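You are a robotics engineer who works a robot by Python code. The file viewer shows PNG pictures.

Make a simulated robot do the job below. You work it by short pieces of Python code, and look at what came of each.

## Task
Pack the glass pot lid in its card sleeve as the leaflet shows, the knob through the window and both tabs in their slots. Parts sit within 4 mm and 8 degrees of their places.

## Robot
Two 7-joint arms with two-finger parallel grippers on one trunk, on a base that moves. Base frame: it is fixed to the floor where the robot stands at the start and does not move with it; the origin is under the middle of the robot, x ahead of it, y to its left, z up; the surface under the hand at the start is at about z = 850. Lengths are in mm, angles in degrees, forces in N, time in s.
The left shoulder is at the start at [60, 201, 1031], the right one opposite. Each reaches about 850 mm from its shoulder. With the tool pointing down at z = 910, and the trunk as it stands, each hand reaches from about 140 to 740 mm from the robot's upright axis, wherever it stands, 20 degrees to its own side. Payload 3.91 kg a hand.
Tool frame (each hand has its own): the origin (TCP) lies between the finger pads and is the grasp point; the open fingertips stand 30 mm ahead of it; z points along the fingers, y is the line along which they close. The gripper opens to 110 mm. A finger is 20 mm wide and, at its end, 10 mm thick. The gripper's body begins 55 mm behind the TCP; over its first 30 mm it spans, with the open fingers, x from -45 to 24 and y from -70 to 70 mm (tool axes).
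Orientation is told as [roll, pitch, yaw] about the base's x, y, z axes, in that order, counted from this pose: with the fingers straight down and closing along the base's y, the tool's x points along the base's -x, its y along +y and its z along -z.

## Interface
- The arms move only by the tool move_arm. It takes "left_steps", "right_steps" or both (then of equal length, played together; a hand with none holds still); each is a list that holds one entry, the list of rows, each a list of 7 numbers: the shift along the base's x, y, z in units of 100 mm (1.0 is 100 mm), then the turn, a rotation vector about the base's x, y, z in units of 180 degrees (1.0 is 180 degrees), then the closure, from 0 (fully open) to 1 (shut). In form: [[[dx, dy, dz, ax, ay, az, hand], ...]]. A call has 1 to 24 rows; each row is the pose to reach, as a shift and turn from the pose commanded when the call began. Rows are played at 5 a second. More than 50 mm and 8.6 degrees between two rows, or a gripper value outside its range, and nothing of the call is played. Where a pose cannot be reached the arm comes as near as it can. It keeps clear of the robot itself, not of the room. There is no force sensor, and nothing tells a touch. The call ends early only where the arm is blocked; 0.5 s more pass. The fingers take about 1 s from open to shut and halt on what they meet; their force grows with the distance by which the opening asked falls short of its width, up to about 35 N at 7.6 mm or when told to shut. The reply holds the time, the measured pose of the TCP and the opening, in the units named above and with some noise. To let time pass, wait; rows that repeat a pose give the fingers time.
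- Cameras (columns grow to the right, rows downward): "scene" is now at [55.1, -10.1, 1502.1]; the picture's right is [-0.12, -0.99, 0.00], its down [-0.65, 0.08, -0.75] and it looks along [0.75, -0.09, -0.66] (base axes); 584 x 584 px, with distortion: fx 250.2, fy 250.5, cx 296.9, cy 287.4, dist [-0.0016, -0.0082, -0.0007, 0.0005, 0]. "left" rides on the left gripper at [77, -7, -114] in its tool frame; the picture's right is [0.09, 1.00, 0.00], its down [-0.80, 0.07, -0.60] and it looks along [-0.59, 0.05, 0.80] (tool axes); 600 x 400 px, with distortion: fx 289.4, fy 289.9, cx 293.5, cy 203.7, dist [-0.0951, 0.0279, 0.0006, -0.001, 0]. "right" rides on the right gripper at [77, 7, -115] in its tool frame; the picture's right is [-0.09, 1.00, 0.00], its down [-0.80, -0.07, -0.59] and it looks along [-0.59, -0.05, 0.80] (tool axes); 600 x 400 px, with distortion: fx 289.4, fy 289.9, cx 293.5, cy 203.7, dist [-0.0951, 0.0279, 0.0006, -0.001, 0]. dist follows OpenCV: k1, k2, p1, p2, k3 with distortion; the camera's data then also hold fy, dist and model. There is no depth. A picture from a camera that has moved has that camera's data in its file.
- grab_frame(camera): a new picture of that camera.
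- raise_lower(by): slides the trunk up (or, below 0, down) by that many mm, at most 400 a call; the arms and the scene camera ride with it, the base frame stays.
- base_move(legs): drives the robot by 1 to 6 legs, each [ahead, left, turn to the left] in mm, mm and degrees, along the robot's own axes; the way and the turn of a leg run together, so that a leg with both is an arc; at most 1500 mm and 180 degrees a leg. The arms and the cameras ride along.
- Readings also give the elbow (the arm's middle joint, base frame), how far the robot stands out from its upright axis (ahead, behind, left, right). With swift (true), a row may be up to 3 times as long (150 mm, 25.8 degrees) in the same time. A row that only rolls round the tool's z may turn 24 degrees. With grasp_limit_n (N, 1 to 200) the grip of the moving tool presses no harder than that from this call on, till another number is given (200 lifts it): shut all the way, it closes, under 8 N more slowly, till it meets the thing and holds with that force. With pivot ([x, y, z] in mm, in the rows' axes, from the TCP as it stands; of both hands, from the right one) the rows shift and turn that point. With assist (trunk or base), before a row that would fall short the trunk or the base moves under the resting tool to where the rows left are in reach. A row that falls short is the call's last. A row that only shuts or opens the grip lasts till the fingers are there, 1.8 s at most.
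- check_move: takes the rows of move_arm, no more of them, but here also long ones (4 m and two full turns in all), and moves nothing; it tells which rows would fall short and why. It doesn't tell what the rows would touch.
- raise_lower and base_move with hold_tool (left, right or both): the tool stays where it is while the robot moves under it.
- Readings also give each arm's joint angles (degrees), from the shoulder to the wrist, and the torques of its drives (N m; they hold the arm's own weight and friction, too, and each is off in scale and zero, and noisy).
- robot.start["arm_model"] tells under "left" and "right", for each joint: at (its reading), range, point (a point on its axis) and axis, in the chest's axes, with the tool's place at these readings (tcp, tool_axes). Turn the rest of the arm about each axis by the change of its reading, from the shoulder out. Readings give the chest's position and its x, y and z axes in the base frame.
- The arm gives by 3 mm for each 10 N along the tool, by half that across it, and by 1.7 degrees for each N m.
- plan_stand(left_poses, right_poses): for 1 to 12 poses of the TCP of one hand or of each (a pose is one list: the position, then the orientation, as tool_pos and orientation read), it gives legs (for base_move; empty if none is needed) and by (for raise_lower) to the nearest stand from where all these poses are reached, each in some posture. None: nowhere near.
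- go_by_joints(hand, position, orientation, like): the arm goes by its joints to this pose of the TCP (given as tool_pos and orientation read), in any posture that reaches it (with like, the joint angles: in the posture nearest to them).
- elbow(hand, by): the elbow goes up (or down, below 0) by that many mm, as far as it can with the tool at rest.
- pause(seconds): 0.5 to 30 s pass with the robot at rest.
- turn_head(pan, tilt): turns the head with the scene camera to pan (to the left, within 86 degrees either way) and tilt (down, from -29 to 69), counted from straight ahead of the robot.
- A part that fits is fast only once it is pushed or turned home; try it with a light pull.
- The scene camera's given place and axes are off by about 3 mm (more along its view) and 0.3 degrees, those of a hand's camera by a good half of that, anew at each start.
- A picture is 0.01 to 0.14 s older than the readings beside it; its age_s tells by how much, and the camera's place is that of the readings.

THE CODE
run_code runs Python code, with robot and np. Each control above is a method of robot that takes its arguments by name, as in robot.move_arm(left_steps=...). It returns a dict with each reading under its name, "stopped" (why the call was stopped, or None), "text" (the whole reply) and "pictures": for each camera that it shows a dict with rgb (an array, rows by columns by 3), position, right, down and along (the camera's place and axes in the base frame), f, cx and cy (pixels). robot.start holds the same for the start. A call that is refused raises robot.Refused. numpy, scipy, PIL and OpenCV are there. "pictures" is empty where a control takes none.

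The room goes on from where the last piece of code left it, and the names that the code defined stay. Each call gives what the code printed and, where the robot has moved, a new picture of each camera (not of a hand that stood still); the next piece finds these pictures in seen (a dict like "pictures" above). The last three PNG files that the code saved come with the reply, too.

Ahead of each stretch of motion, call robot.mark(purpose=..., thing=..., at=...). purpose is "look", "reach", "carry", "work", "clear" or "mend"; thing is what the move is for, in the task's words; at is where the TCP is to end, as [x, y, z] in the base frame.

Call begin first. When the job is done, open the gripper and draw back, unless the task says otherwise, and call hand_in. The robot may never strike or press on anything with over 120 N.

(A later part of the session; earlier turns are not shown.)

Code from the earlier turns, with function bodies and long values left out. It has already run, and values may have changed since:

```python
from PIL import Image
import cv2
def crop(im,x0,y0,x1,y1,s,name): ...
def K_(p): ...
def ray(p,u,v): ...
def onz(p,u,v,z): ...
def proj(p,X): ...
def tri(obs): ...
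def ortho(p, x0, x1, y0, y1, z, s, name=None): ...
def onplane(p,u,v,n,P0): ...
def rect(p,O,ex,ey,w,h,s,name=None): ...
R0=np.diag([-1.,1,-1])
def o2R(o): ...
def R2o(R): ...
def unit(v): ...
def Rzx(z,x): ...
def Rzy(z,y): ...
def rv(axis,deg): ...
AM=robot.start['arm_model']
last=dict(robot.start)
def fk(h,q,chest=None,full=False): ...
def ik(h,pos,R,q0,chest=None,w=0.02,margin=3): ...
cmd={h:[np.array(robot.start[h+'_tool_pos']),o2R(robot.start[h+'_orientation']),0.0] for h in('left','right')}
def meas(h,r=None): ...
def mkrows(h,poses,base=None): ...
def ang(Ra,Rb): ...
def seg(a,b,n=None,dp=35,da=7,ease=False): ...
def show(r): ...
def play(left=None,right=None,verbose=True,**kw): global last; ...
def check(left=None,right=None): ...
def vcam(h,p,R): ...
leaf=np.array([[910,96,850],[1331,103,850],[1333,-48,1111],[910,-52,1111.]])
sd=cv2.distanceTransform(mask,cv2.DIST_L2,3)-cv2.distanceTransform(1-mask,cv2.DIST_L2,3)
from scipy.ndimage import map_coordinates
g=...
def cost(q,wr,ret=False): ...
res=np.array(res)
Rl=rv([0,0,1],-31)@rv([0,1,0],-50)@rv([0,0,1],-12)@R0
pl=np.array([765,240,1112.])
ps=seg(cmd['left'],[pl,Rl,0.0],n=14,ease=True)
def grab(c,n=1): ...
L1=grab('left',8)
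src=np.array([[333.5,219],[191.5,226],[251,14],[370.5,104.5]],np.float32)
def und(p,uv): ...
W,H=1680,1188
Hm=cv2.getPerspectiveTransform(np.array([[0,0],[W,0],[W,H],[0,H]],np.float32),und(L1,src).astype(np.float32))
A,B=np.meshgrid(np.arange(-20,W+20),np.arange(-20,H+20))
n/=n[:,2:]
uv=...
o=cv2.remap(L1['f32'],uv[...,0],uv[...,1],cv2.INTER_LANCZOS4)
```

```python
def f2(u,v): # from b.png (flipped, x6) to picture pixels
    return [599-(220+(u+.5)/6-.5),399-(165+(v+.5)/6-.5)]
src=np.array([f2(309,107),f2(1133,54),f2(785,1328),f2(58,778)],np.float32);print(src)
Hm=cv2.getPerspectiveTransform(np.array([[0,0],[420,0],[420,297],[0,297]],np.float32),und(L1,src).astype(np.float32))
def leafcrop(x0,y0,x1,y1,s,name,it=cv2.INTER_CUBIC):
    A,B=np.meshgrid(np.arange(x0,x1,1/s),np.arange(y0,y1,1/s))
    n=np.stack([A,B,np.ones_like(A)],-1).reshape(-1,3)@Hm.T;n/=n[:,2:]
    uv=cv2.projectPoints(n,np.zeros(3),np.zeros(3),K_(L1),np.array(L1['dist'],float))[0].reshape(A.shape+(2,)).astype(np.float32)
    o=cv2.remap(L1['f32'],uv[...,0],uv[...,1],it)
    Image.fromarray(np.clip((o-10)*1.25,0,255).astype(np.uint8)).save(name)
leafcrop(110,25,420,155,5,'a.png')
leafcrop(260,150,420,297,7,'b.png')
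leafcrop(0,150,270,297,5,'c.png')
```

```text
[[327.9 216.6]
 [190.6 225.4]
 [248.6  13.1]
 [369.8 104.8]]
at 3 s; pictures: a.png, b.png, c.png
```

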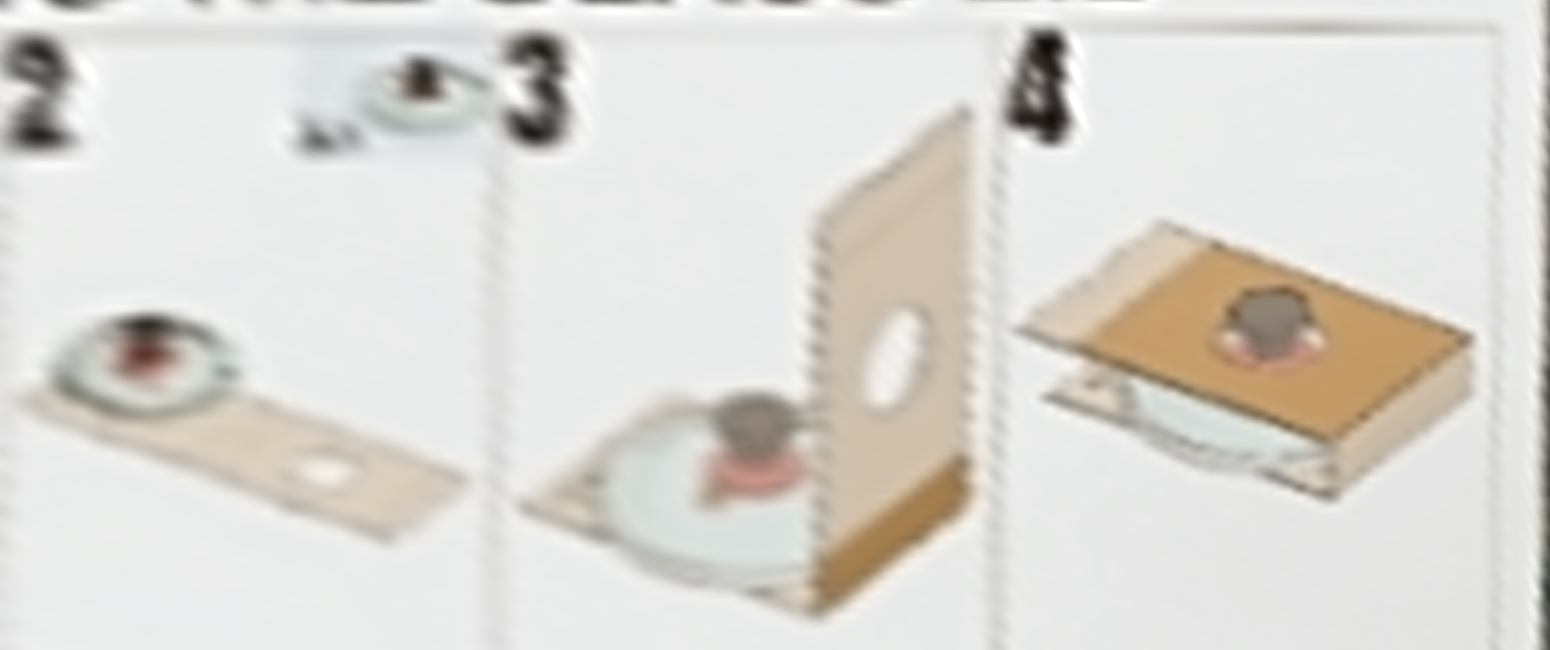

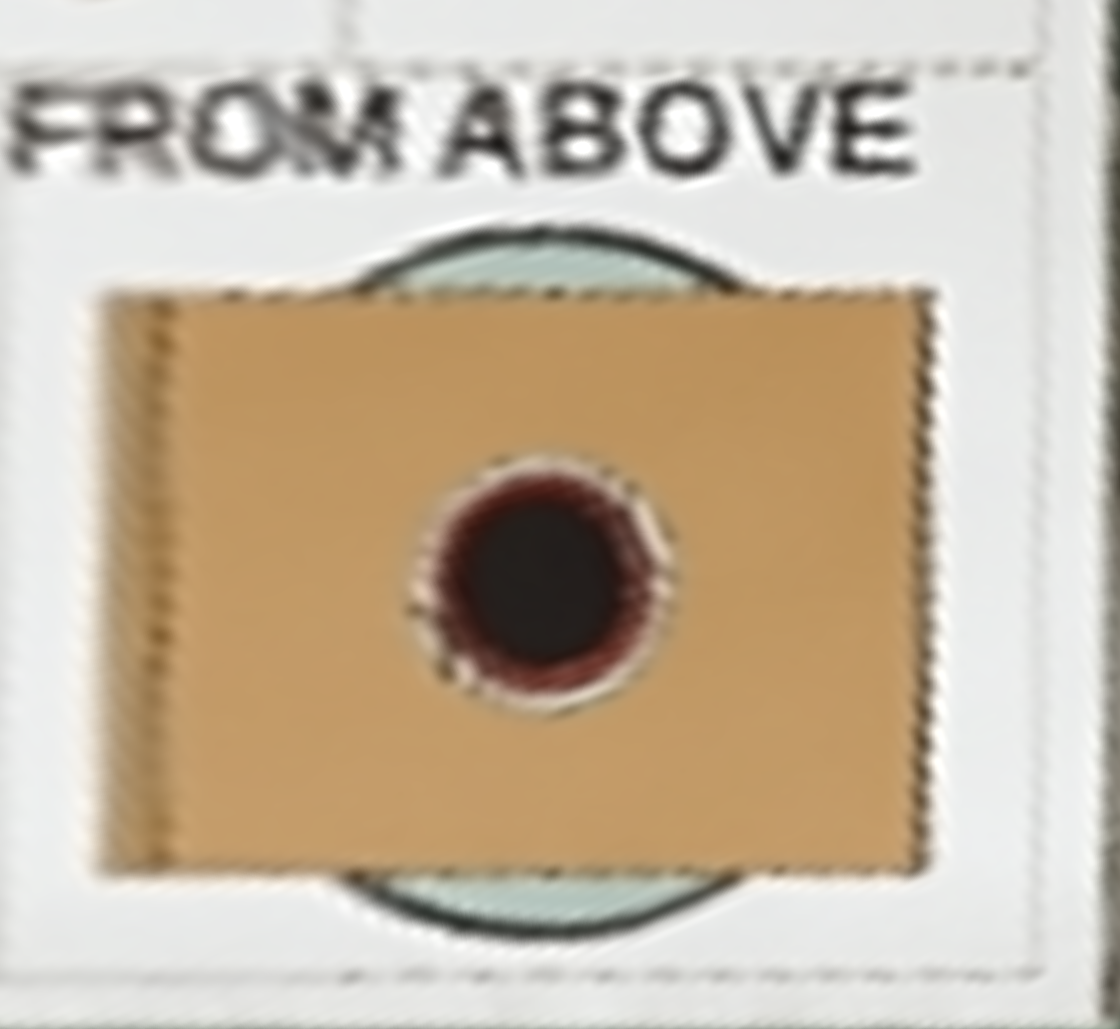

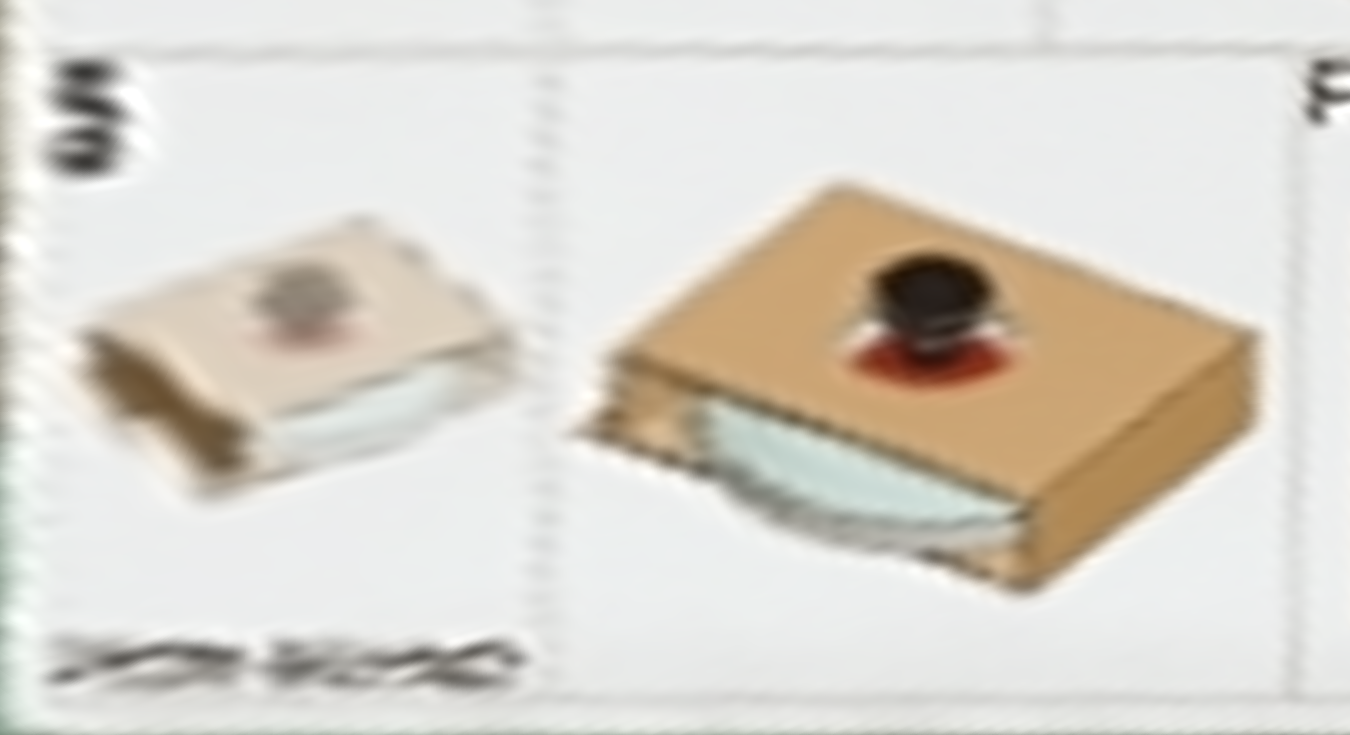

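```python
S1=grab('scene',8);Rr1=grab('right',8)
print(S1['position'],Rr1['position'])
a=ortho(S1,230,700,-360,-90,853,3);b=ortho(Rr1,230,700,-360,-90,853,3)
Image.fromarray(np.hstack([a,b])).save('a.png')
crop(S1['rgb'],205,280,270,330,16,'b.png')
crop(S1['rgb'],350,385,425,440,16,'c.png')
```

```text
[  57.   -10.3 1502. ] [ 315.2 -201.9 1208.7]
at 3 s; pictures: a.png, b.png, c.png
```

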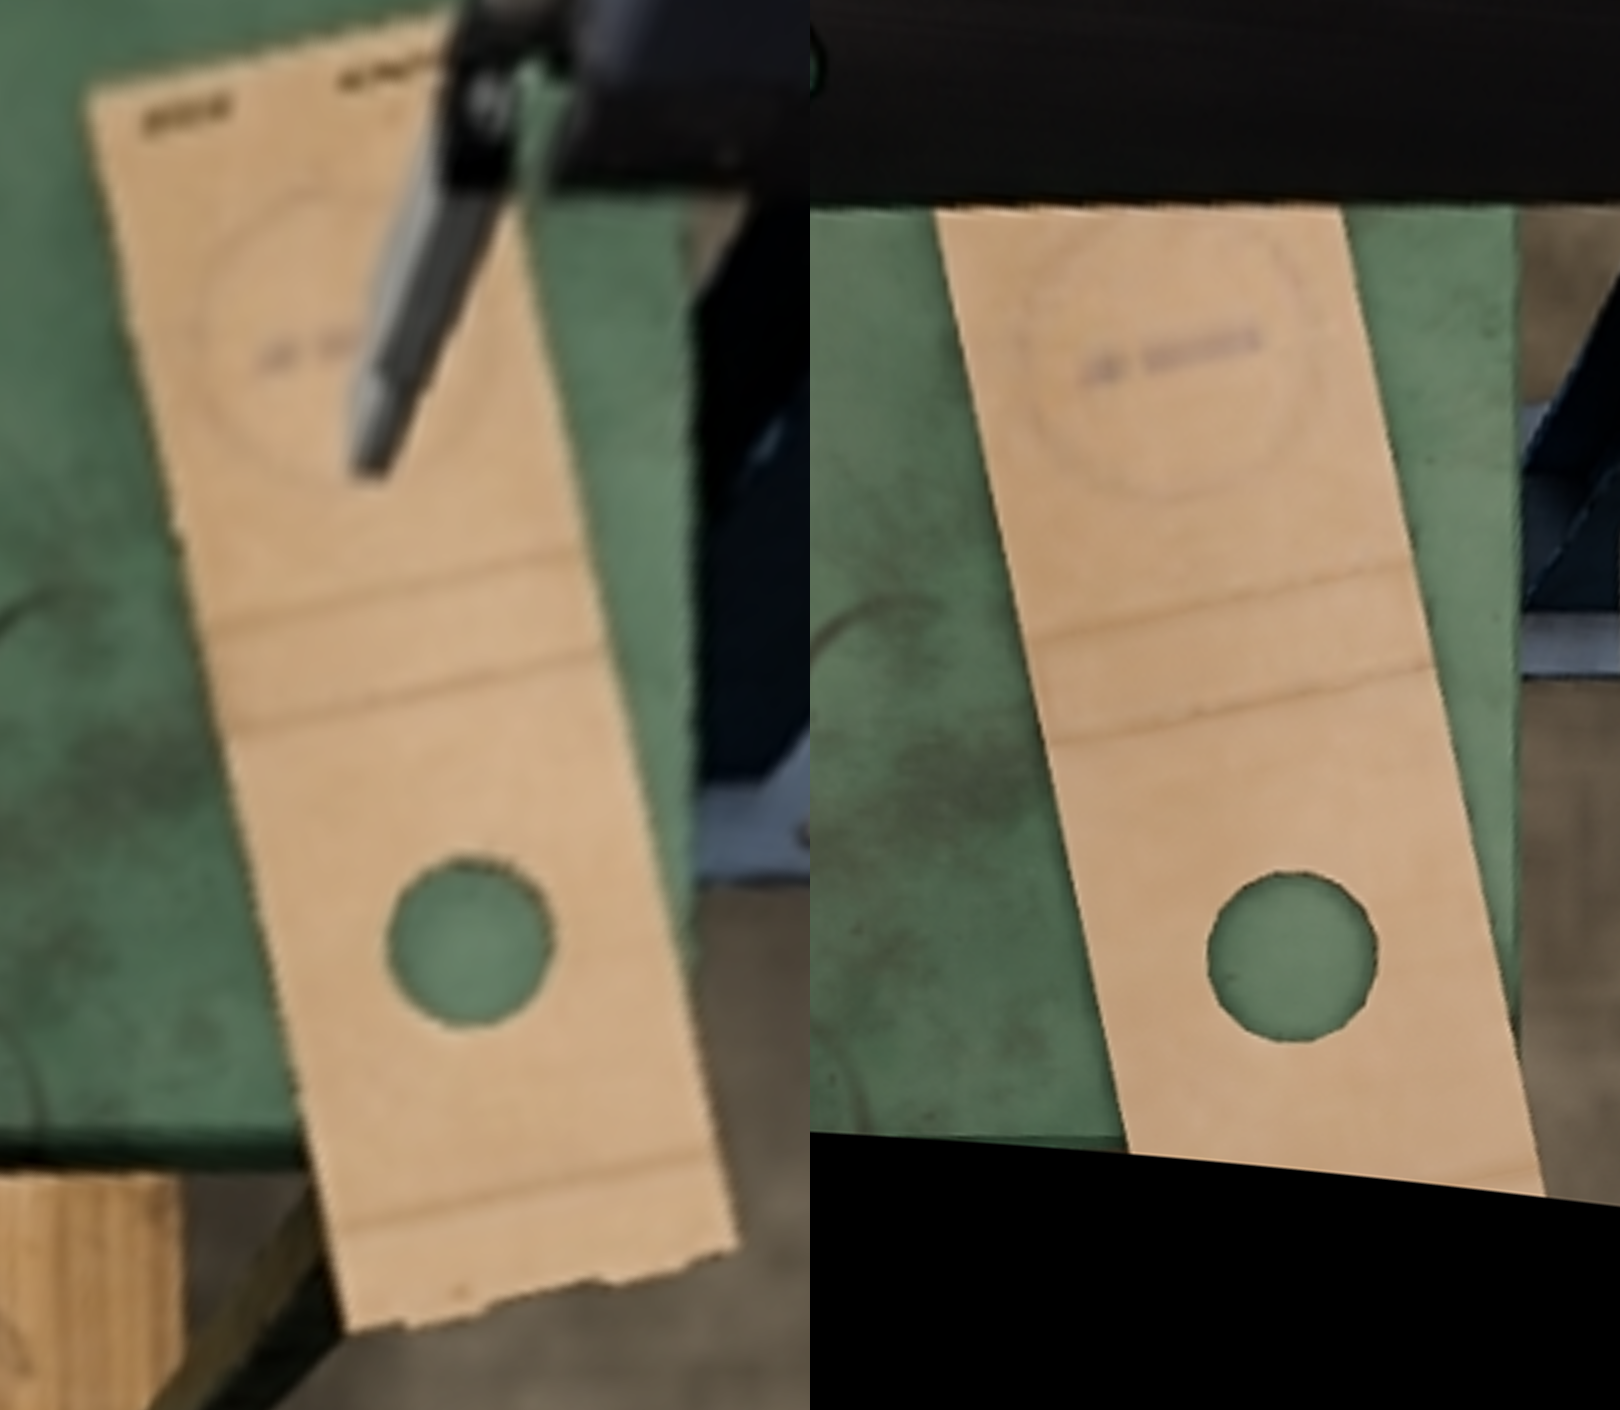

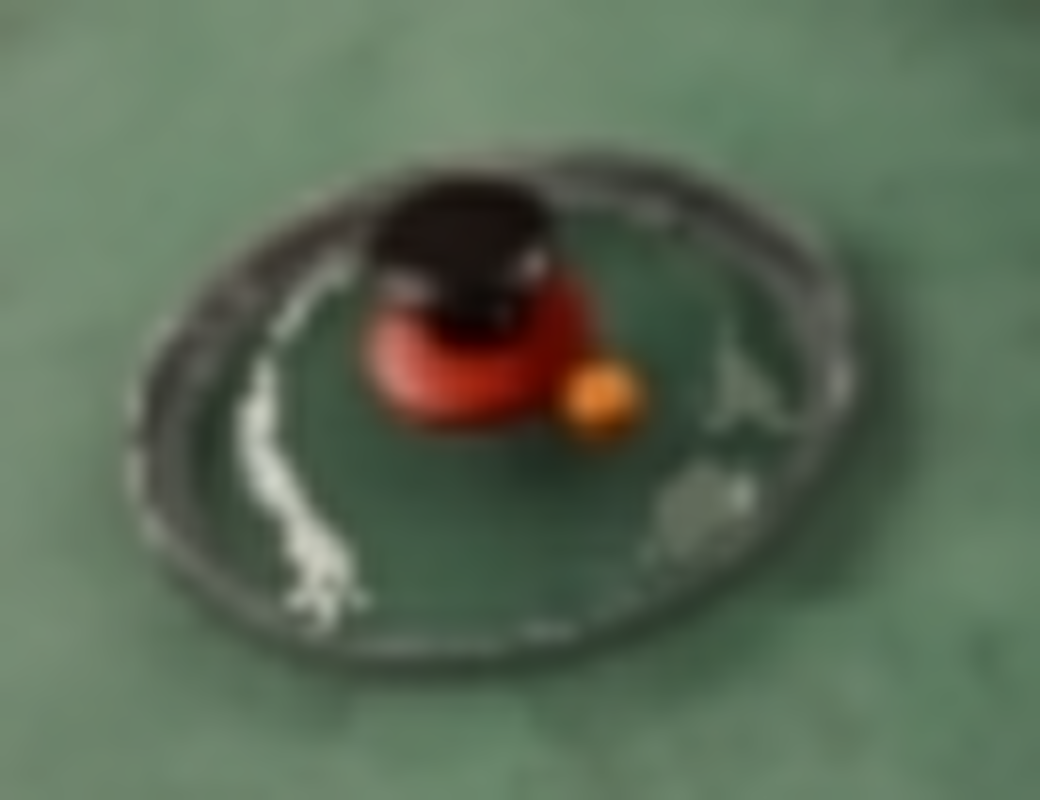

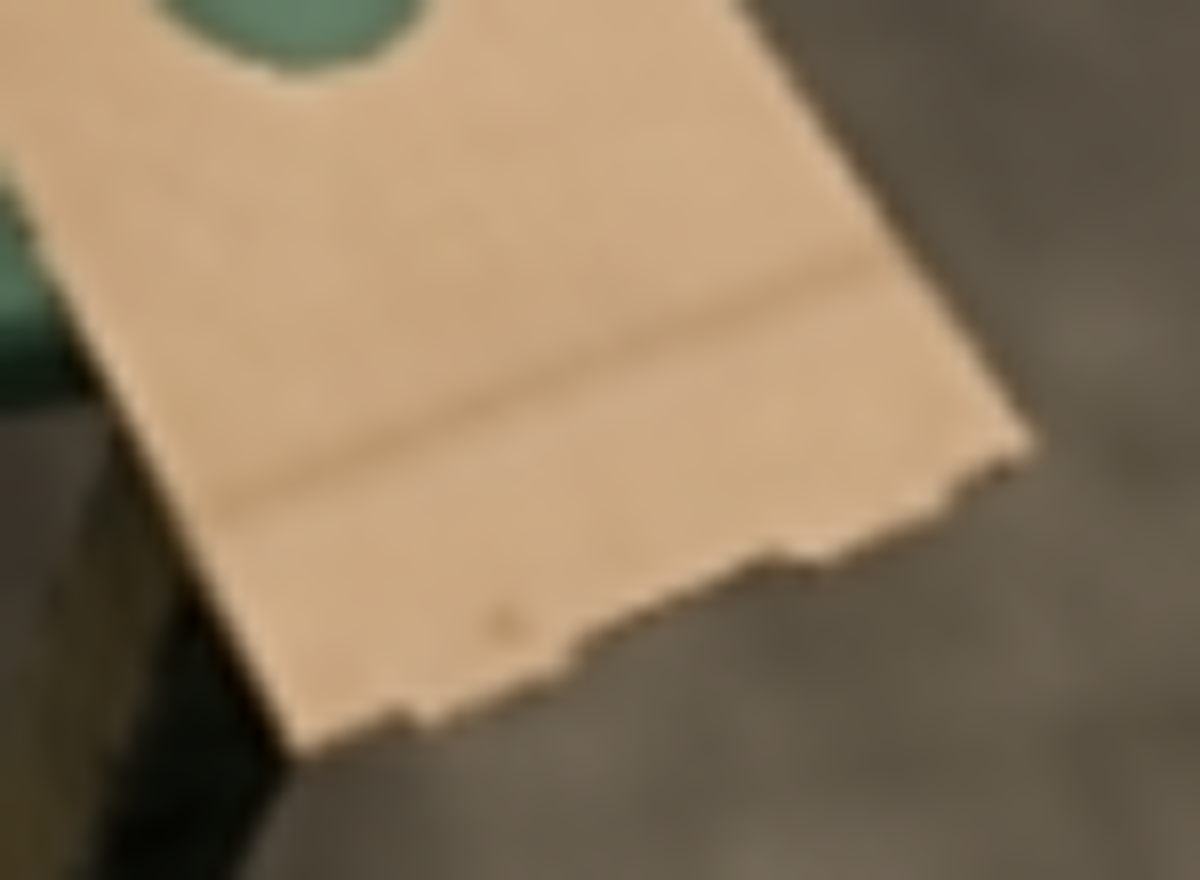

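```python
def fb(u,v): return (205+(u+.5)/16-.5,280+(v+.5)/16-.5)
rim=[(130,440),(150,540),(250,625),(420,675),(600,645),(750,560),(850,410),(850,290),(760,190),(610,150),(450,160),(300,205),(180,310)]
def fitc(pts):
    pts=np.array(pts);A=np.c_[2*pts[:,:2],np.ones(len(pts))];s=np.linalg.lstsq(A,(pts[:,:2]**2).sum(1),rcond=None)[0]
    r=np.sqrt(s[2]+s[0]**2+s[1]**2);return s[:2],r,np.linalg.norm(pts[:,:2]-s[:2],axis=1)-r
for z in (854,858):
    c,r_,e=fitc([onz(S1,*fb(*p),z) for p in rim]);print(z,c,r_,e)
for n,p in dict(knobtop=(463,232),collar=(478,335),vent=(600,398)).items():
    print(n,[onz(S1,*fb(*p),z).round(0).tolist() for z in (875,885,895,905,915)])
def px2(u,v,off=0): return np.array([700-v/3,-90-(u-off)/3])
for nm,off,pts in (('scene',0,dict(A=(90,97),c1L=(207,640),c1R=(586,553),c2L=(228,735),c2R=(607,650),c3L=(333,1232),c3R=(718,1152),eL=(350,1335),eR=(740,1245),hole=(471,941),s1a=(143,125),s1b=(234,106),s2a=(338,82))),('right',810,dict(c1L=(1028,645),c1R=(1413,562),c2L=(1050,747),c2R=(1434,662),c3R=(1540,1165),hole=(1293,957)))):
    O=(px2(*pts['c1L'],off)+px2(*pts['c1R'],off))/2;a=np.radians(12.2);u_=np.array([np.cos(a),np.sin(a)]);v_=np.array([-u_[1],u_[0]])
    print(nm,O,{k:np.round([(px2(*p,off)-O)@u_,(px2(*p,off)-O)@v_],1).tolist() for k,p in pts.items()})
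print(last['stands out'])
```

```text
854 [729.9 131.4] 83.71179610430976 [-1.7 -0.9 -1.3  2.2  1.7 -0.2 -2.2 -0.4  1.1 -0.3 -0.6  2.5 -0.1]
858 [725.8 130.5] 83.1950566221843 [-1.7 -0.8 -1.2  2.2  1.7 -0.2 -2.2 -0.4  1.  -0.3 -0.6  2.5 -0.1]
knobtop [[761.0, 138.0, 875.0], [750.0, 136.0, 885.0], [739.0, 133.0, 895.0], [727.0, 131.0, 905.0], [716.0, 129.0, 915.0]]
collar [[726.0, 132.0, 875.0], [715.0, 130.0, 885.0], [705.0, 128.0, 895.0], [694.0, 126.0, 905.0], [683.0, 123.0, 915.0]]
vent [[703.0, 104.0, 875.0], [692.0, 103.0, 885.0], [682.0, 101.0, 895.0], [672.0, 99.0, 905.0], [661.0, 97.0, 915.0]]
scene [ 501.2 -222.2] {'A': [184.3, 64.7], 'c1L': [-0.8, 64.8], 'c1R': [0.8, -64.8], 'c2L': [-33.3, 64.7], 'c2R': [-32.3, -64.8], 'c3L': [-202.6, 65.5], 'c3R': [-203.6, -65.6], 'eL': [-237.3, 67.2], 'eR': [-235.5, -66.2], 'hole': [-117.5, -0.0], 's1a': [171.5, 49.4], 's1b': [171.3, 18.4], 's2a': [171.7, -17.2]}
right [ 498.8 -226.8] {'c1L': [0.0, 65.6], 'c1R': [-0.0, -65.6], 'c2L': [-34.7, 65.7], 'c2R': [-34.1, -65.4], 'c3R': [-205.4, -64.5], 'hole': [-120.3, 1.3]}
[829.0, 287.0, 381.0, 385.0]
at 3 s; pictures: none, as the robot has not moved
```

```python
CF=dict(O=np.array([499.5,-225,853.]),a=12.2,L1=34.5,L2=170.5)
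def axes():
    a=np.radians(CF['a']);return np.array([np.cos(a),np.sin(a),0]),np.array([-np.sin(a),np.cos(a),0]),np.array([0,0,1.])
def c2w(u,v,w):
    U,V,W=axes();return CF['O']+u*U+v*V+w*W
def w2c(X):
    U,V,W=axes();return (np.array(X)-CF['O'])@np.stack([U,V,W],1)
def dirn(t):
    U,V,W=axes();t=np.radians(t);return -np.cos(t)*U+np.sin(t)*W
def wallpose(t1,t2,t3,phi=25,at=21.5,vt=-51.5,sgn=1):
    U,V,W=axes()
    H3=CF['O']+CF['L1']*dirn(t1)+CF['L2']*dirn(t1+t2);a=dirn(t1+t2+t3);f=np.radians(phi)
    z=np.cos(f)*V+np.sin(f)*a;x=sgn*(-np.cos(f)*a+np.sin(f)*V)
    return H3+at*a+vt*V-30*z,Rzx(z,x)
keys=[(0,0,0),(30,5,3),(60,10,5),(88,20,10),(90,50,20),(90,75,35),(90,85,60),(90,87,90),(90,90,90)]
def angs(keys,st=8):
    out=[np.array(keys[0],float)]
    for a,b in zip(keys[:-1],keys[1:]):
        a=np.array(a,float);b=np.array(b,float);n=max(1,int(np.ceil(abs((b-a).sum())/st)))
        out+=[a+(b-a)*i/n for i in range(1,n+1)]
    return out
def tobase(p,R,st):
    Rz=rv([0,0,1],-st[2]);return Rz@(p-np.array([st[0],st[1],0])),Rz@R
import time
def sim(st,sgn,q0,dz=0):
    q=np.array(q0,float);Q=[];E=0
    for t in angs(keys,15):
        p,R=tobase(*wallpose(*t,sgn=sgn),st)
        q,e,ea=ik('right',p,R,q,chest=[5,0,1030+dz],w=0.05);Q.append(q);E=max(E,e,ea)
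    return np.array(Q),E
t0=time.time()
for st in [(0,-300,30),(50,-500,40),(150,-650,55),(400,-800,90)]:
  for sgn in (1,-1):
    for j7 in(-130,130):
        Q,E=sim(st,sgn,[-30,30,20,110,0,60,j7])
        if E<3: print(st,sgn,j7,round(E,1),Q[0],Q[len(Q)//2],Q[-1],'min',Q.min(0),'max',Q.max(0),'jump',np.abs(np.diff(Q,axis=0)).max())
        else: print(st,sgn,j7,'fail',round(E,1),Q[0],Q[-1])
print(time.time()-t0)
```

```text
(0, -300, 30) 1 -130 0.6 [ 109.2  115.    86.   118.4  -44.    92.3 -169. ] [ 78.   73.4  79.1  93.5  26.4  40.8 -59.1] [41.4 60.4 23.1 57.7 27.4 71.6 65.1] min [  41.4   56.7   23.1   57.7  -44.    39.  -169. ] max [109.2 115.   94.4 121.4  32.9  92.3  65.1] jump 13.256755479682136
(0, -300, 30) 1 130 fail 84.9 [ 48.2  51.9  -2.3 118.3  31.8  79.3  96.4] [ 82.5 115.   82.5  98.5 161.    1.5 169. ]
(0, -300, 30) -1 -130 fail 38.9 [ 33.7  54.1 -19.3 118.3  39.7  86.8 -94.1] [ 60.5  55.9  48.2 101.4  90.    9.1 169. ]
(0, -300, 30) -1 130 fail 38.9 [100.2  82.5  63.  118.3 -20.1  72.3 -20.8] [ 60.5  55.9  48.2 101.4  90.    9.1 169. ]
(50, -500, 40) 1 -130 0.1 [  91.6  110.3   65.3  127.6  -53.8   45.9 -169. ] [ 70.1  87.5  86.7 104.6  26.9   9.4 -72. ] [32.2 56.1 17.2 72.4 43.7 51.  60.8] min [  32.2   53.8   17.2   72.4  -53.8    7.7 -169. ] max [ 91.6 110.3  92.  131.3  52.9  51.   60.8] jump 16.455996066760303
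(50, -500, 40) 1 130 fail 80.9 [ 37.1  62.8  10.9 127.5  63.8  56.8  84.2] [ 72.  115.   80.4 103.7 161.   22.3 169. ]
(50, -500, 40) -1 -130 fail 19.0 [  24.9   61.9   -1.3  127.6   71.    67.7 -101. ] [ 56.8  85.2  84.   72.5 133.6 -52.  113. ]
(50, -500, 40) -1 130 fail 19.0 [  34.3   62.4    8.1  127.6 -114.2  -59.2   82.7] [ 56.8  85.2  84.   72.5 133.6 -52.  113. ]
(150, -650, 55) 1 -130 0.1 [  40.2   81.7   31.7  129.1  -77.1  -38.3 -130.1] [ 66.   82.   78.2 115.6 -39.8 -26.8  -5.7] [47.6 56.6 41.5 89.9 36.2 21.3 63.9] min [  40.2   55.7   31.7   89.9  -79.   -39.  -130.1] max [ 66.   82.   78.2 134.3  36.2  21.3  63.9] jump 14.32552873072035
(150, -650, 55) 1 130 fail 77.0 [  5.9  71.2   2.2 129.  110.1  74.9  62.8] [ 70.2 115.   79.5 111.7 161.   41.4 169. ]
(150, -650, 55) -1 -130 0.1 [  13.3   71.9    8.6  129.   108.2   67.8 -119.9] [ 46.7  50.2  42.7 115.6 129.6  56.4  36.2] [ 57.3  67.4  61.1  90.  161.  -18.9 107.7] min [  13.3   46.4    8.6   90.   106.2  -18.9 -119.9] max [ 57.3  71.9  61.1 134.3 161.   73.8 107.7] jump 16.154933397106376
(150, -650, 55) -1 130 0.1 [ 29.1  76.1  22.4 129.1 -75.4 -51.2  54.5] [ 66.5  84.7  80.2 115.6 -36.7 -25.  169. ] [ 63.2  85.9  83.9  89.9 110.4 -34.2 141.7] min [ 29.1  60.7  22.4  89.9 -77.1 -55.2  54.5] max [ 66.9  86.4  83.9 134.3 110.4  -9.7 169. ] jump 27.649349889069256
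(400, -800, 90) 1 -130 0.1 [   0.8   81.7   21.9  118.4  -24.8  -84.6 -134.6] [ 62.8  87.9  75.9 131.7 -27.5 -77.4 -35.5] [ 79.6 115.  103.2 121.3  39.9 -60.1  13.2] min [   0.8   72.5   21.9  118.4  -35.   -87.6 -134.6] max [ 79.6 115.  104.6 132.8  39.9 -60.1  13.2] jump 10.774304089732716
(400, -800, 90) 1 130 fail 82.6 [-10.4  78.3  11.9 118.4 160.8  89.3  57. ] [ 44.4 115.  106.2 117.6 161.  112.  169. ]
(400, -800, 90) -1 -130 fail 13.7 [ -69.    94.1  -39.5  118.4 -161.    89.5  -57.2] [  80.4  111.7  100.6  121.4 -140.1   57.7   16.5]
(400, -800, 90) -1 130 fail 13.9 [-35.2  77.9 -10.3 118.4  -4.4 -94.7  82.7] [ 82.7 115.  106.4 114.9  60.5 -53.8 169. ]
21.02524471282959
at 3 s; pictures: none, as the robot has not moved
```

```python
def zero(h):
    m=AM[h];R=np.eye(3);t=np.zeros(3);ax=[];pts=[]
    for i in range(7):
        p=np.array(m['point'][i]);pts.append(R@p+t);ax.append(R@unit(m['axis'][i]))
        Ri=rv(m['axis'][i],-m['at'][i]);t=t+R@(p-Ri@p);R=R@Ri
    return np.array(ax),np.array(pts),R@np.array(m['tcp'])+t,R@np.array(m['tool_axes']).T
Z={h:zero(h) for h in AM}
with np.printoptions(precision=3):
    for h in Z: print(h,*Z[h],sep='\n')
o=ortho(S1,-200,1400,-1500,300,0,0.6,'a.png')
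```

```text
left
[[-0.001  0.343  0.939]
 [ 0.     0.939 -0.343]
 [ 0.001 -0.343 -0.939]
 [ 0.     0.939 -0.343]
 [ 0.001 -0.343 -0.939]
 [ 0.     0.939 -0.343]
 [ 0.001 -0.343 -0.939]]
[[  59.2    146.    -150.9  ]
 [  59.004  201.204    0.299]
 [  58.992  235.923   95.595]
 [  58.721  317.011  317.854]
 [  58.652  351.193  411.667]
 [  58.477  423.95   610.988]
 [  58.38   447.914  676.759]]
[ 58.282 494.14  803.598]
[[ 1.     0.    -0.001]
 [-0.     0.939  0.343]
 [ 0.001 -0.343  0.939]]
right
[[ 0.001  0.343 -0.939]
 [-0.     0.939  0.343]
 [-0.001 -0.343  0.939]
 [-0.001  0.939  0.343]
 [-0.001 -0.343  0.939]
 [-0.001  0.939  0.343]
 [-0.001 -0.343  0.939]]
[[  59.2   -146.4   -150.9  ]
 [  59.    -201.597    0.201]
 [  58.886 -236.477   95.508]
 [  58.714 -317.575  317.696]
 [  58.565 -351.834  411.484]
 [  58.449 -424.649  610.713]
 [  58.38  -448.693  676.454]]
[  58.23  -495.059  803.242]
[[ 1.    -0.001 -0.001]
 [ 0.     0.939 -0.343]
 [ 0.001  0.343  0.939]]
at 3 s; pictures: a.png
```

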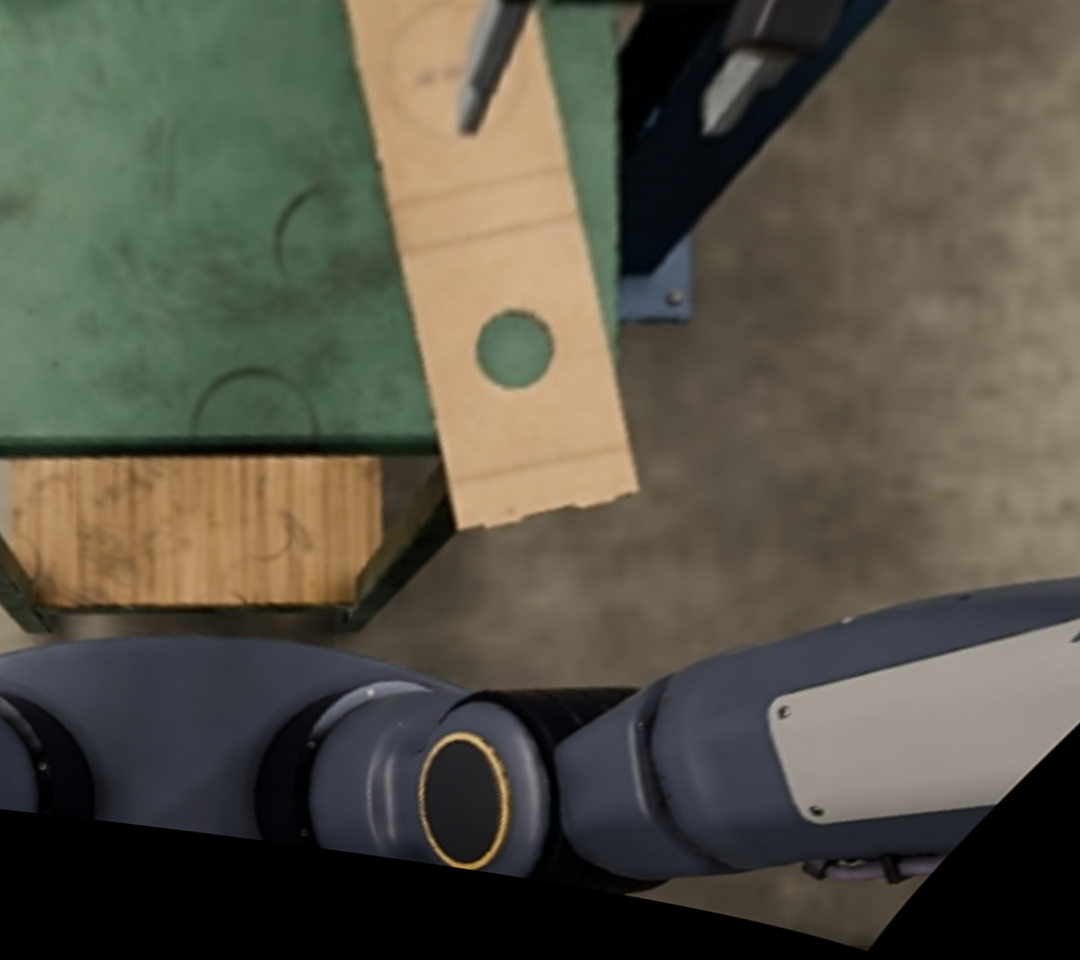

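```python
def aik(h,p,R,chest,psis):
    # p,R in robot frame; returns (n,2,7)
    ax,pts,tcp,TA=Z[h];z0=unit(pts[3]-pts[1]);y0=unit(ax[1]-z0*(ax[1]@z0));B=np.stack([np.cross(y0,z0),y0,z0],1)
    sg=np.sign(ax[0]@z0);l1=np.linalg.norm(pts[3]-pts[1]);l2=np.linalg.norm(pts[5]-pts[3]);l3=np.linalg.norm(tcp-pts[5])
    W=B.T@(p-l3*R[:,2]-np.array(chest)-pts[1]);Rt=B.T@R@TA.T@B;d=np.linalg.norm(W)
    c4=(d*d-l1*l1-l2*l2)/(2*l1*l2)
    if abs(c4)>1: return None
    q4=np.arccos(c4);n=W/d;up=B.T@np.array([0,0,1.]);e1=unit(up-n*(up@n));e2=np.cross(n,e1)
    al=(l1*l1-l2*l2+d*d)/(2*d);rr=np.sqrt(l1*l1-al*al);ps=np.radians(psis)[:,None]
    E=al*n+rr*(np.cos(ps)*e1+np.sin(ps)*e2);zz=E/l1;f=(W-E)/l2;yy=np.cross(zz,f);yy/=np.linalg.norm(yy,axis=1)[:,None]
    R3=np.stack([np.cross(yy,zz),yy,zz],2);R4=np.stack([np.cross(yy,f),yy,f],2)
    def zyz(M,s): return np.stack([np.arctan2(s*M[:,1,2],s*M[:,0,2]),s*np.arccos(np.clip(M[:,2,2],-1,1)),np.arctan2(s*M[:,2,1],-s*M[:,2,0])],1)
    a=zyz(R3,1);a2=zyz(R3,-1);m=np.abs(a[:,0])>np.radians(125);a[m]=a2[m]
    M=np.transpose(R4,(0,2,1))@Rt
    out=np.stack([np.c_[a,np.full(len(a),q4),zyz(M,s)] for s in(1,-1)],1)
    sgn=np.array([np.sign(ax[i]@(z0 if i%2==0 else y0)) for i in range(7)])
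    return np.degrees(out)*sgn
def marg(h,Q):
    rg=np.array(AM[h]['range']);return np.minimum(Q-rg[:,0],rg[:,1]-Q).min(-1)
psis=np.arange(-90,91,10.)
for h in('left','right'):
    Q=aik(h,*meas(h),last['chest position'],psis);i=np.abs(Q[:,0]-last[h+'_joint angles']).sum(1).argmin();print(h,psis[i],Q[i,0],last[h+'_joint angles'])
    Q=aik(h,*meas(h,robot.start),last['chest position'],psis);i=np.abs(Q[:,0]-robot.start[h+'_joint angles']).sum(1).argmin();print(h,psis[i],Q[i,0],robot.start[h+'_joint angles'])
def evalst(st,dz,sgn=1,phi=25):
    Qs=[]
    for t in angs(keys,15):
        Q=aik('right',*tobase(*wallpose(*t,sgn=sgn,phi=phi),st),[5,0,1030+dz],psis)
        if Q is None: return None
        Qs.append(Q)
    Qs=np.array(Qs);M=marg('right',Qs);jump=np.abs(np.diff(Qs,axis=0)).max((0,3));Mm=M.min(0);Mm[jump>60]=-99
    return Qs,Mm,jump
res=[]
for x in (0,100,200,300,400):
 for y in (-300,-400,-500,-600,-700,-800):
  if np.hypot(max(0,322-x),max(0,-323-y))<320: continue
  for hd in (0,15,30,45,60,75,90):
   for dz in (-150,-75,0,75):
    e=evalst((x,y,hd),dz)
    if e is None: continue
    Qs,Mm,jump=e
    for b in(0,1):
        i=Mm[:,b].argmax()
        if Mm[i,b]>0: res.append((x,y,hd,dz,b,psis[i],Mm[i,b],(Mm[:,b]>3).sum(),jump[i,b]))
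res=np.array(res)
for b in(0,1):
    r=res[res[:,4]==b];print(r[np.argsort(-r[:,7]-r[:,6]*.1)[:25]])
```

```text
left -30.0 [  7.2  50.4  10.3  35.2   3.8  54.  -55.6] [7.0, 50.0, 9.5, 35.9, 4.7, 53.7, -56.0]
left -30.0 [ -2.5 -11.4 -15.9 111.2 -23.2  76.3  -8.2] [4.5, -11.2, -10.2, 111.3, -22.1, 75.6, -9.8]
right 30.0 [ 11.3   8.   28.8  98.4 -23.2  81.9  22.4] [-3.3, 7.0, 12.3, 98.2, -21.1, 81.1, 20.1]
right 30.0 [ 11.3   8.   28.9  98.4 -23.3  81.8  22.4] [-3.3, 7.3, 12.3, 98.0, -21.1, 81.1, 20.1]
[]
[[ 400.  -800.    60.   -75.     1.    50.    38.3    7.    13.8]
 [ 400.  -800.    60.     0.     1.    50.    27.9    7.    14.6]
 [ 400.  -800.    45.  -150.     1.    40.    46.8    5.    32.6]
 [ 400.  -800.    75.     0.     1.    60.    26.4    7.    14.7]
 [ 400.  -700.    45.     0.     1.    50.    24.6    7.    14.9]
 [ 400.  -800.    45.   -75.     1.    50.    33.3    6.    13.3]
 [ 400.  -700.    30.   -75.     1.    50.    32.8    6.    14.7]
 [ 400.  -800.    60.  -150.     1.    40.    42.4    5.    14.2]
 [ 400.  -700.    60.     0.     1.    60.    20.     7.    15.3]
 [ 400.  -800.    75.   -75.     1.    40.    29.4    6.    17.8]
 [ 400.  -800.    90.     0.     1.    70.    19.2    7.    15.2]
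 [ 400.  -800.    75.    75.     1.    60.    19.     7.    15. ]
 [ 300.  -800.    75.    75.     1.    60.    25.2    6.    18.8]
 [ 400.  -800.    45.     0.     1.    50.    23.4    6.    17.1]
 [ 300.  -800.    90.    75.     1.    60.    22.3    6.    18.9]
 [ 400.  -800.    75.  -150.     1.    40.    32.2    5.    16.8]
 [ 400.  -700.    45.  -150.     1.    40.    31.7    5.    22.1]
 [ 400.  -700.    60.   -75.     1.    40.    20.5    6.    17.5]
 [ 300.  -800.    60.     0.     1.    60.    30.4    5.    14.2]
 [ 400.  -700.    45.   -75.     1.    50.    29.7    5.    14.4]
 [ 400.  -800.    60.    75.     1.    40.    19.5    6.    16.6]
 [ 300.  -700.    60.    75.     1.    50.    19.3    6.    20.2]
 [ 400.  -800.    30.   -75.     1.    50.    28.9    5.    45.7]
 [ 400.  -800.    90.   -75.     1.    40.    18.5    6.    17.9]
 [ 400.  -700.    30.  -150.     1.    50.    37.9    4.    23.3]]
at 3 s; pictures: none, as the robot has not moved
```

```python
def wallposeL(t1,t2,t3,phi=25,at=21.5,vt=51.5):
    U,V,W=axes()
    H3=CF['O']+CF['L1']*dirn(t1)+CF['L2']*dirn(t1+t2);a=dirn(t1+t2+t3);f=np.radians(phi)
    z=-np.cos(f)*V+np.sin(f)*a;x=-np.cos(f)*a-np.sin(f)*V
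    return H3+at*a+vt*V-30*z,Rzx(z,x)
keysL=[(90,10,0),(90,50,10),(90,75,25),(90,85,50),(90,87,90),(90,90,90)]
ps_=np.arange(-90,31,10.)
print('    ',ps_)
for dz in (0,-100):
  for b in (0,1):
    print('dz',dz,'b',b)
    for t in angs(keysL,20):
        Q=aik('left',*wallposeL(*t),[3,0,1030+dz],ps_)
        print(t,marg('left',Q[:,b]).round(0),Q[6,b].round(0))
```

```text
[-90. -80. -70. -60. -50. -40. -30. -20. -10.   0.  10.  20.  30.]
dz 0 b 0
[90. 10.  0.] [ 2.  2.  3.  5.  7. 10. 14. 18. 22. 22. 17. 13.  6.] [ -10.   59.   12.   97.  118.   74. -158.]
[90.  23.3  3.3] [11. 13. 15. 18. 21. 25. 29. 34. 31. 25. 18. 11.  4.] [  -9.   61.   12.   93.  122.   70. -143.]
[90.  36.7  6.7] [20. 23. 27. 31. 35. 40. 38. 33. 28. 22. 16. 10.  3.] [  -8.   62.   12.   90.  126.   64. -128.]
[90. 50. 10.] [28. 34. 39. 44. 44. 40. 36. 32. 27. 22. 16. 10.  4.] [  -8.   64.   11.   86.  128.   58. -113.]
[90.  62.5 17.5] [28. 34. 39. 43. 41. 39. 35. 32. 28. 23. 18. 13.  8.] [ -7.  66.  11.  83. 129.  49. -94.]
[90. 75. 25.] [15. 33. 38. 42. 44. 42. 39. 36. 32. 28. 24. 19. 14.] [ -7.  68.  11.  80. 125.  41. -72.]
[90.  80.  37.5] [26. 15. 38. 43. 46. 49. 48. 45. 41. 37. 33. 28. 23.] [ -6.  68.  11.  78. 116.  33. -48.]
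[90. 85. 50.] [28. 33. 38. 42. 45. 48. 50. 50. 50. 48. 44. 39. 33.] [ -6.  68.  11.  74.  98.  28. -16.]
[90.  85.7 63.3] [29. 34. 38. 42. 45. 48. 49. 50. 49. 48. 46. 42. 38.] [-6. 69. 11. 70. 79. 28. 15.]
[90.  86.3 76.7] [29. 33. 38. 41. 44. 47. 48. 49. 48. 47. 45. 42. 38.] [-6. 70. 11. 66. 63. 33. 43.]
[90. 87. 90.] [28. 33. 37. 40. 43. 45. 46. 47. 46. 45. 43. 40. 37.] [-6. 72. 11. 60. 53. 40. 66.]
[90. 90. 90.] [27. 32. 35. 39. 41. 43. 45. 45. 45. 43. 41. 39. 36.] [-6. 73. 10. 58. 52. 41. 69.]
dz 0 b 1
[90. 10.  0.] [31. 38. 44. 49. 53. 48. 41. 35. 28. 22. 17. 13. 10.] [-10.  59.  12.  97. -62. -74.  22.]
[90.  23.3  3.3] [31. 37. 43. 48. 52. 52. 45. 39. 33. 28. 23. 20. 17.] [ -9.  61.  12.  93. -58. -70.  37.]
[90.  36.7  6.7] [30. 36. 42. 46. 51. 54. 51. 45. 39. 35. 30. 27. 24.] [ -8.  62.  12.  90. -54. -64.  52.]
[90. 50. 10.] [29. 35. 40. 45. 49. 52. 54. 52. 46. 42. 38. 34. 32.] [ -8.  64.  11.  86. -52. -58.  67.]
[90.  62.5 17.5] [28. 34. 39. 44. 47. 50. 52. 53. 52. 50. 47. 43. 40.] [ -7.  66.  11.  83. -51. -49.  86.]
[90. 75. 25.] [28. 33. 38. 42. 46. 49. 50. 51. 50. 47. 41. 35. 29.] [ -7.  68.  11.  80. -55. -41. 108.]
[90.  80.  37.5] [28. 33. 38. 43. 46. 46. 40. 35. 30. 25. 20. 14.  9.] [ -6.  68.  11.  78. -64. -33. 132.]
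[90. 85. 50.] [28. 32. 10.  1.  8.  9.  8.  6.  3. -1. -5. -7. -3.] [ -6.  68.  11.  74. -82. -28. 164.]
[90.  85.7 63.3] [29. 22. -8. 10. 20. 11.  7.  6.  6.  8. 10. 13. 16.] [  -6.   69.   11.   70. -101.  -28. -165.]
[90.  86.3 76.7] [29. 15. -5. -4. 16. 33. 35. 32. 30. 30. 30. 32. 34.] [  -6.   70.   11.   66. -117.  -33. -137.]
[90. 87. 90.] [24.  9. -7. -8.  9. 24. 37. 47. 46. 45. 43. 40. 37.] [  -6.   72.   11.   60. -127.  -40. -114.]
[90. 90. 90.] [22.  7. -8. -7.  8. 23. 36. 45. 45. 43. 41. 39. 36.] [  -6.   73.   10.   58. -128.  -41. -111.]
dz -100 b 0
[90. 10.  0.] [ 2.  5.  8. 11. 14. 18. 22. 27. 32. 29. 23. 17. 10.] [ -12.   47.   16.   97.  120.   65. -150.]
[90.  23.3  3.3] [ 7. 13. 18. 23. 27. 32. 37. 36. 31. 26. 20. 14.  8.] [ -11.   49.   15.   93.  124.   60. -135.]
[90.  36.7  6.7] [10. 21. 28. 34. 40. 40. 37. 33. 29. 24. 19. 14.  8.] [ -11.   50.   15.   90.  127.   55. -121.]
[90. 50. 10.] [10. 27. 38. 41. 40. 38. 35. 32. 28. 24. 20. 15. 10.] [ -10.   53.   14.   87.  129.   49. -106.]
[90.  62.5 17.5] [-5. 20. 32. 37. 38. 38. 36. 34. 31. 27. 23. 19. 15.] [-10.  54.  14.  85. 128.  40. -87.]
[90. 75. 25.] [ 19. -14.  23.  38.  43.  43.  42.  40.  38.  34.  31.  27.  22.] [ -9.  56.  13.  82. 122.  32. -64.]
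[90.  80.  37.5] [37. 35.  8. 53. 57. 60. 57. 53. 49. 45. 41. 37. 32.] [ -9.  56.  13.  79. 107.  26. -34.]
[90. 85. 50.] [37. 42. 47. 52. 56. 59. 60. 61. 61. 59. 53. 48. 42.] [-9. 58. 13. 75. 83. 24.  5.]
[90.  85.7 63.3] [37. 43. 47. 52. 55. 58. 60. 60. 60. 58. 56. 52. 48.] [-9. 58. 13. 71. 63. 27. 36.]
[90.  86.3 76.7] [37. 42. 47. 51. 54. 57. 58. 59. 58. 57. 54. 51. 47.] [-9. 60. 12. 66. 51. 34. 61.]
[90. 87. 90.] [37. 41. 45. 49. 52. 54. 56. 56. 56. 55. 52. 49. 44.] [-9. 62. 12. 61. 45. 42. 80.]
[90. 90. 90.] [36. 40. 44. 48. 51. 53. 55. 55. 55. 53. 51. 48. 43.] [-8. 63. 12. 59. 44. 44. 82.]
dz -100 b 1
[90. 10.  0.] [40. 47. 53. 55. 55. 55. 50. 44. 38. 32. 27. 22. 18.] [-12.  47.  16.  97. -60. -65.  30.]
[90.  23.3  3.3] [40. 46. 52. 58. 59. 59. 55. 49. 43. 38. 33. 29. 25.] [-11.  49.  15.  93. -56. -60.  45.]
[90.  36.7  6.7] [39. 45. 51. 57. 61. 62. 60. 54. 49. 44. 40. 36. 32.] [-11.  50.  15.  90. -53. -55.  59.]
[90. 50. 10.] [38. 44. 50. 55. 60. 63. 65. 61. 56. 51. 46. 42. 39.] [-10.  53.  14.  87. -51. -49.  74.]
[90.  62.5 17.5] [37. 43. 49. 54. 58. 62. 64. 65. 64. 59. 54. 48. 41.] [-10.  54.  14.  85. -52. -40.  93.]
[90. 75. 25.] [36. 42. 48. 53. 57. 60. 56. 49. 43. 37. 32. 26. 20.] [ -9.  56.  13.  82. -58. -32. 116.]
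[90.  80.  37.5] [37. 43. 48. 45. 36. 31. 26. 22. 17. 13.  8.  3. -2.] [ -9.  56.  13.  79. -73. -26. 146.]
[90. 85. 50.] [37. 42. 18. -1. 12.  0. -3. -4. -3. -1.  2.  5.  8.] [  -9.   58.   13.   75.  -97.  -24. -175.]
[90.  85.7 63.3] [ 37.  32.  10. -16.  11.  32.  28.  24.  22.  22.  23.  25.  27.] [  -9.   58.   13.   71. -117.  -27. -144.]
[90.  86.3 76.7] [ 36.  21.   4. -15.   2.  20.  35.  47.  45.  43.  43.  44.  45.] [  -9.   60.   12.   66. -129.  -34. -119.]
[90. 87. 90.] [ 27.  13.  -1. -15.   1.  15.  29.  41.  51.  55.  52.  49.  44.] [  -9.   62.   12.   61. -135.  -42. -100.]
[90. 90. 90.] [ 25.  12.  -3. -14.   1.  15.  28.  40.  51.  53.  51.  48.  43.] [  -8.   63.   12.   59. -136.  -44.  -98.]
at 3 s; pictures: none, as the robot has not moved
```

```python
keysR=[(0,0,0),(88,12,0)]
ps_=np.arange(-10,81,10.);print(ps_)
for phi in (-30,-45,-55):
  for sgn in (1,-1):
    print('phi',phi,'sgn',sgn)
    for t in angs(keysR,34):
        Q=aik('right',*wallpose(*t,phi=phi,sgn=sgn,at=18,vt=-48),[3,0,1030],ps_)
        print(t,marg('right',Q[:,0]).round(0),Q[4,0].round(0))
def Rtilt(az,tilt): return rv([0,0,1],az)@rv([0,1,0],-tilt)@R0
ps_=np.arange(-60,1,10.)
for tilt in (25,30,35):
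  for az,p in ((35,(726,131,886)),(40,(726,131,886)),(45,(726,131,886)),(-88,(583,-207,889)),(-88,(583,-207,930))):
    R=Rtilt(az,tilt);Q=aik('left',np.array(p)-30*R[:,2],R,[3,0,1030],ps_)
    print(tilt,az,None if Q is None else (marg('left',Q[:,0]).round(0),Q[3,0].round(0)))
```

```text
[-10.   0.  10.  20.  30.  40.  50.  60.  70.  80.]
phi -30 sgn 1
[0. 0. 0.] [11. 16. 22. 26. 30. 33. 28. 23. 19. 15.] [ 87.  53.  27. 101.  26.  85. 118.]
[29.3  4.   0. ] [10. 16. 21. 15.  8. -0. -8.  0.  9. 17.] [ 88.  27.  42. 106.  28.  84. 164.]
[58.7  8.   0. ] [ 3.  9. 13. 18. 21. 24. 26. 27. 27. 26.] [  54.   24.   29.   84.   27.   94. -144.]
[88. 12.  0.] [-12. -10.  -7.  -6.  -4.  -3.  -2.  -2.  -2.  -2.] [ 23.  51.  12.  35.  26. 119. -98.]
phi -30 sgn -1
[0. 0. 0.] [11. 16. 22. 26. 30. 33. 28. 23. 19. 16.] [ 87.  53.  27. 101.  26.  85. -62.]
[29.3  4.   0. ] [10. 16. 21. 26. 31. 31. 25. 22. 20. 20.] [ 88.  27.  42. 106.  28.  84. -16.]
[58.7  8.   0. ] [ 3.  9. 13. 18. 21. 24. 26. 27. 27. 27.] [54. 24. 29. 84. 27. 94. 36.]
[88. 12.  0.] [-12. -10.  -7.  -6.  -4.  -3.  -2.  -2.  -2.  -2.] [ 23.  51.  12.  35.  26. 119.  82.]
phi -45 sgn 1
[0. 0. 0.] [16. 23. 29. 35. 31. 24. 17. 12.  9.  6.] [ 98.  52.  30. 110.  33.  75. 112.]
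[29.3  4.   0. ] [20. 27. 23. 17.  9.  1. -8.  2.  8.  9.] [108.  21.  59. 116.  32.  71. 163.]
[58.7  8.   0. ] [ 8. 13. 19. 25. 32. 34. 36. 36. 35. 33.] [  60.   15.   37.   90.   20.   83. -140.]
[88. 12.  0.] [-8. -6. -4. -3. -2. -2. -2. -2. -3. -4.] [  18.   48.   11.   35.   13.  117. -100.]
phi -45 sgn -1
[0. 0. 0.] [16. 23. 29. 35. 31. 24. 17. 12.  9.  6.] [ 98.  52.  30. 110.  33.  75. -68.]
[29.3  4.   0. ] [20. 27. 33. 36. 21. 13.  9.  8.  8.  9.] [108.  21.  59. 116.  32.  71. -17.]
[58.7  8.   0. ] [16. 21. 25. 29. 32. 34. 36. 36. 35. 33.] [60. 15. 37. 90. 20. 83. 40.]
[88. 12.  0.] [-8. -6. -4. -3. -2. -2. -2. -2. -3. -4.] [ 18.  48.  11.  35.  13. 117.  80.]
phi -55 sgn 1
[0. 0. 0.] [19. 26. 33. 34. 25. 17. 11.  6.  7. -1.] [104.  53.  32. 116.  38.  69. 106.]
[29.3  4.   0. ] [27. 29. 25. 14. 11.  2. -7.  4. 16. 24.] [ -53.  -18. -103.  123.   35.   61.  161.]
[58.7  8.   0. ] [10. 16. 22. 29. 36. 41. 40. 39. 39. 36.] [  69.   10.   49.   95.   15.   75. -136.]
[88. 12.  0.] [-4. -3. -1. -0.  0.  0. -0. -1. -3. -4.] [  14.   45.   11.   37.    4.  115. -100.]
phi -55 sgn -1
[0. 0. 0.] [19. 26. 33. 34. 25. 17. 11.  6.  7. -1.] [104.  53.  32. 116.  38.  69. -74.]
[29.3  4.   0. ] [27. 29. 29. 14. 29. 29. 29. 29. 29. 24.] [ -53.  -18. -103.  123.   35.   61.  -19.]
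[58.7  8.   0. ] [24. 30. 34. 37. 40. 41. 40. 39. 39. 36.] [69. 10. 49. 95. 15. 75. 44.]
[88. 12.  0.] [-4. -3. -1. -0.  0.  0. -0. -1. -2. -4.] [ 14.  45.  11.  37.   4. 115.  80.]
25 35 (array([39., 43., 43., 43., 43., 43., 43.]), array([-10.,  67.,  11.,  45., -54.,  65.,  67.]))
25 40 (array([37., 40., 40., 40., 40., 40., 40.]), array([-10.,  69.,  11.,  42., -55.,  68.,  71.]))
25 45 (array([34., 36., 36., 36., 36., 36., 36.]), array([-11.,  70.,  11.,  38., -55.,  71.,  75.]))
25 -88 (array([39., 40., 40., 40., 40., 40., 40.]), array([-27.,  74.,  13.,  42., -10.,  62., -53.]))
25 -88 (array([37., 37., 37., 37., 37., 37., 37.]), array([-28.,  72.,  14.,  39., -10.,  67., -52.]))
30 35 (array([41., 45., 49., 49., 49., 49., 49.]), array([-10.,  65.,  12.,  51., -62.,  61.,  74.]))
30 40 (array([38., 42., 45., 45., 45., 45., 45.]), array([-11.,  67.,  12.,  47., -62.,  65.,  78.]))
30 45 (array([35., 39., 42., 42., 42., 42., 42.]), array([-12.,  69.,  11.,  44., -61.,  69.,  81.]))
30 -88 (array([40., 43., 45., 45., 45., 45., 45.]), array([-25.,  72.,  13.,  47.,  -5.,  56., -57.]))
30 -88 (array([42., 42., 42., 42., 42., 42., 42.]), array([-26.,  70.,  14.,  44.,  -5.,  61., -56.]))
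35 35 (array([41., 46., 51., 54., 54., 54., 52.]), array([-10.,  64.,  12.,  56., -69.,  59.,  81.]))
35 40 (array([38., 43., 48., 50., 50., 50., 50.]), array([-11.,  66.,  12.,  52., -69.,  63.,  84.]))
35 45 (array([36., 40., 44., 46., 46., 46., 46.]), array([-12.,  69.,  12.,  48., -68.,  67.,  87.]))
35 -88 (array([42., 44., 46., 47., 48., 48., 47.]), array([-23.,  71.,  13.,  51.,   1.,  51., -62.]))
35 -88 (array([44., 47., 47., 47., 47., 47., 47.]), array([-24.,  68.,  13.,  49.,   0.,  56., -60.]))
at 3 s; pictures: none, as the robot has not moved
```

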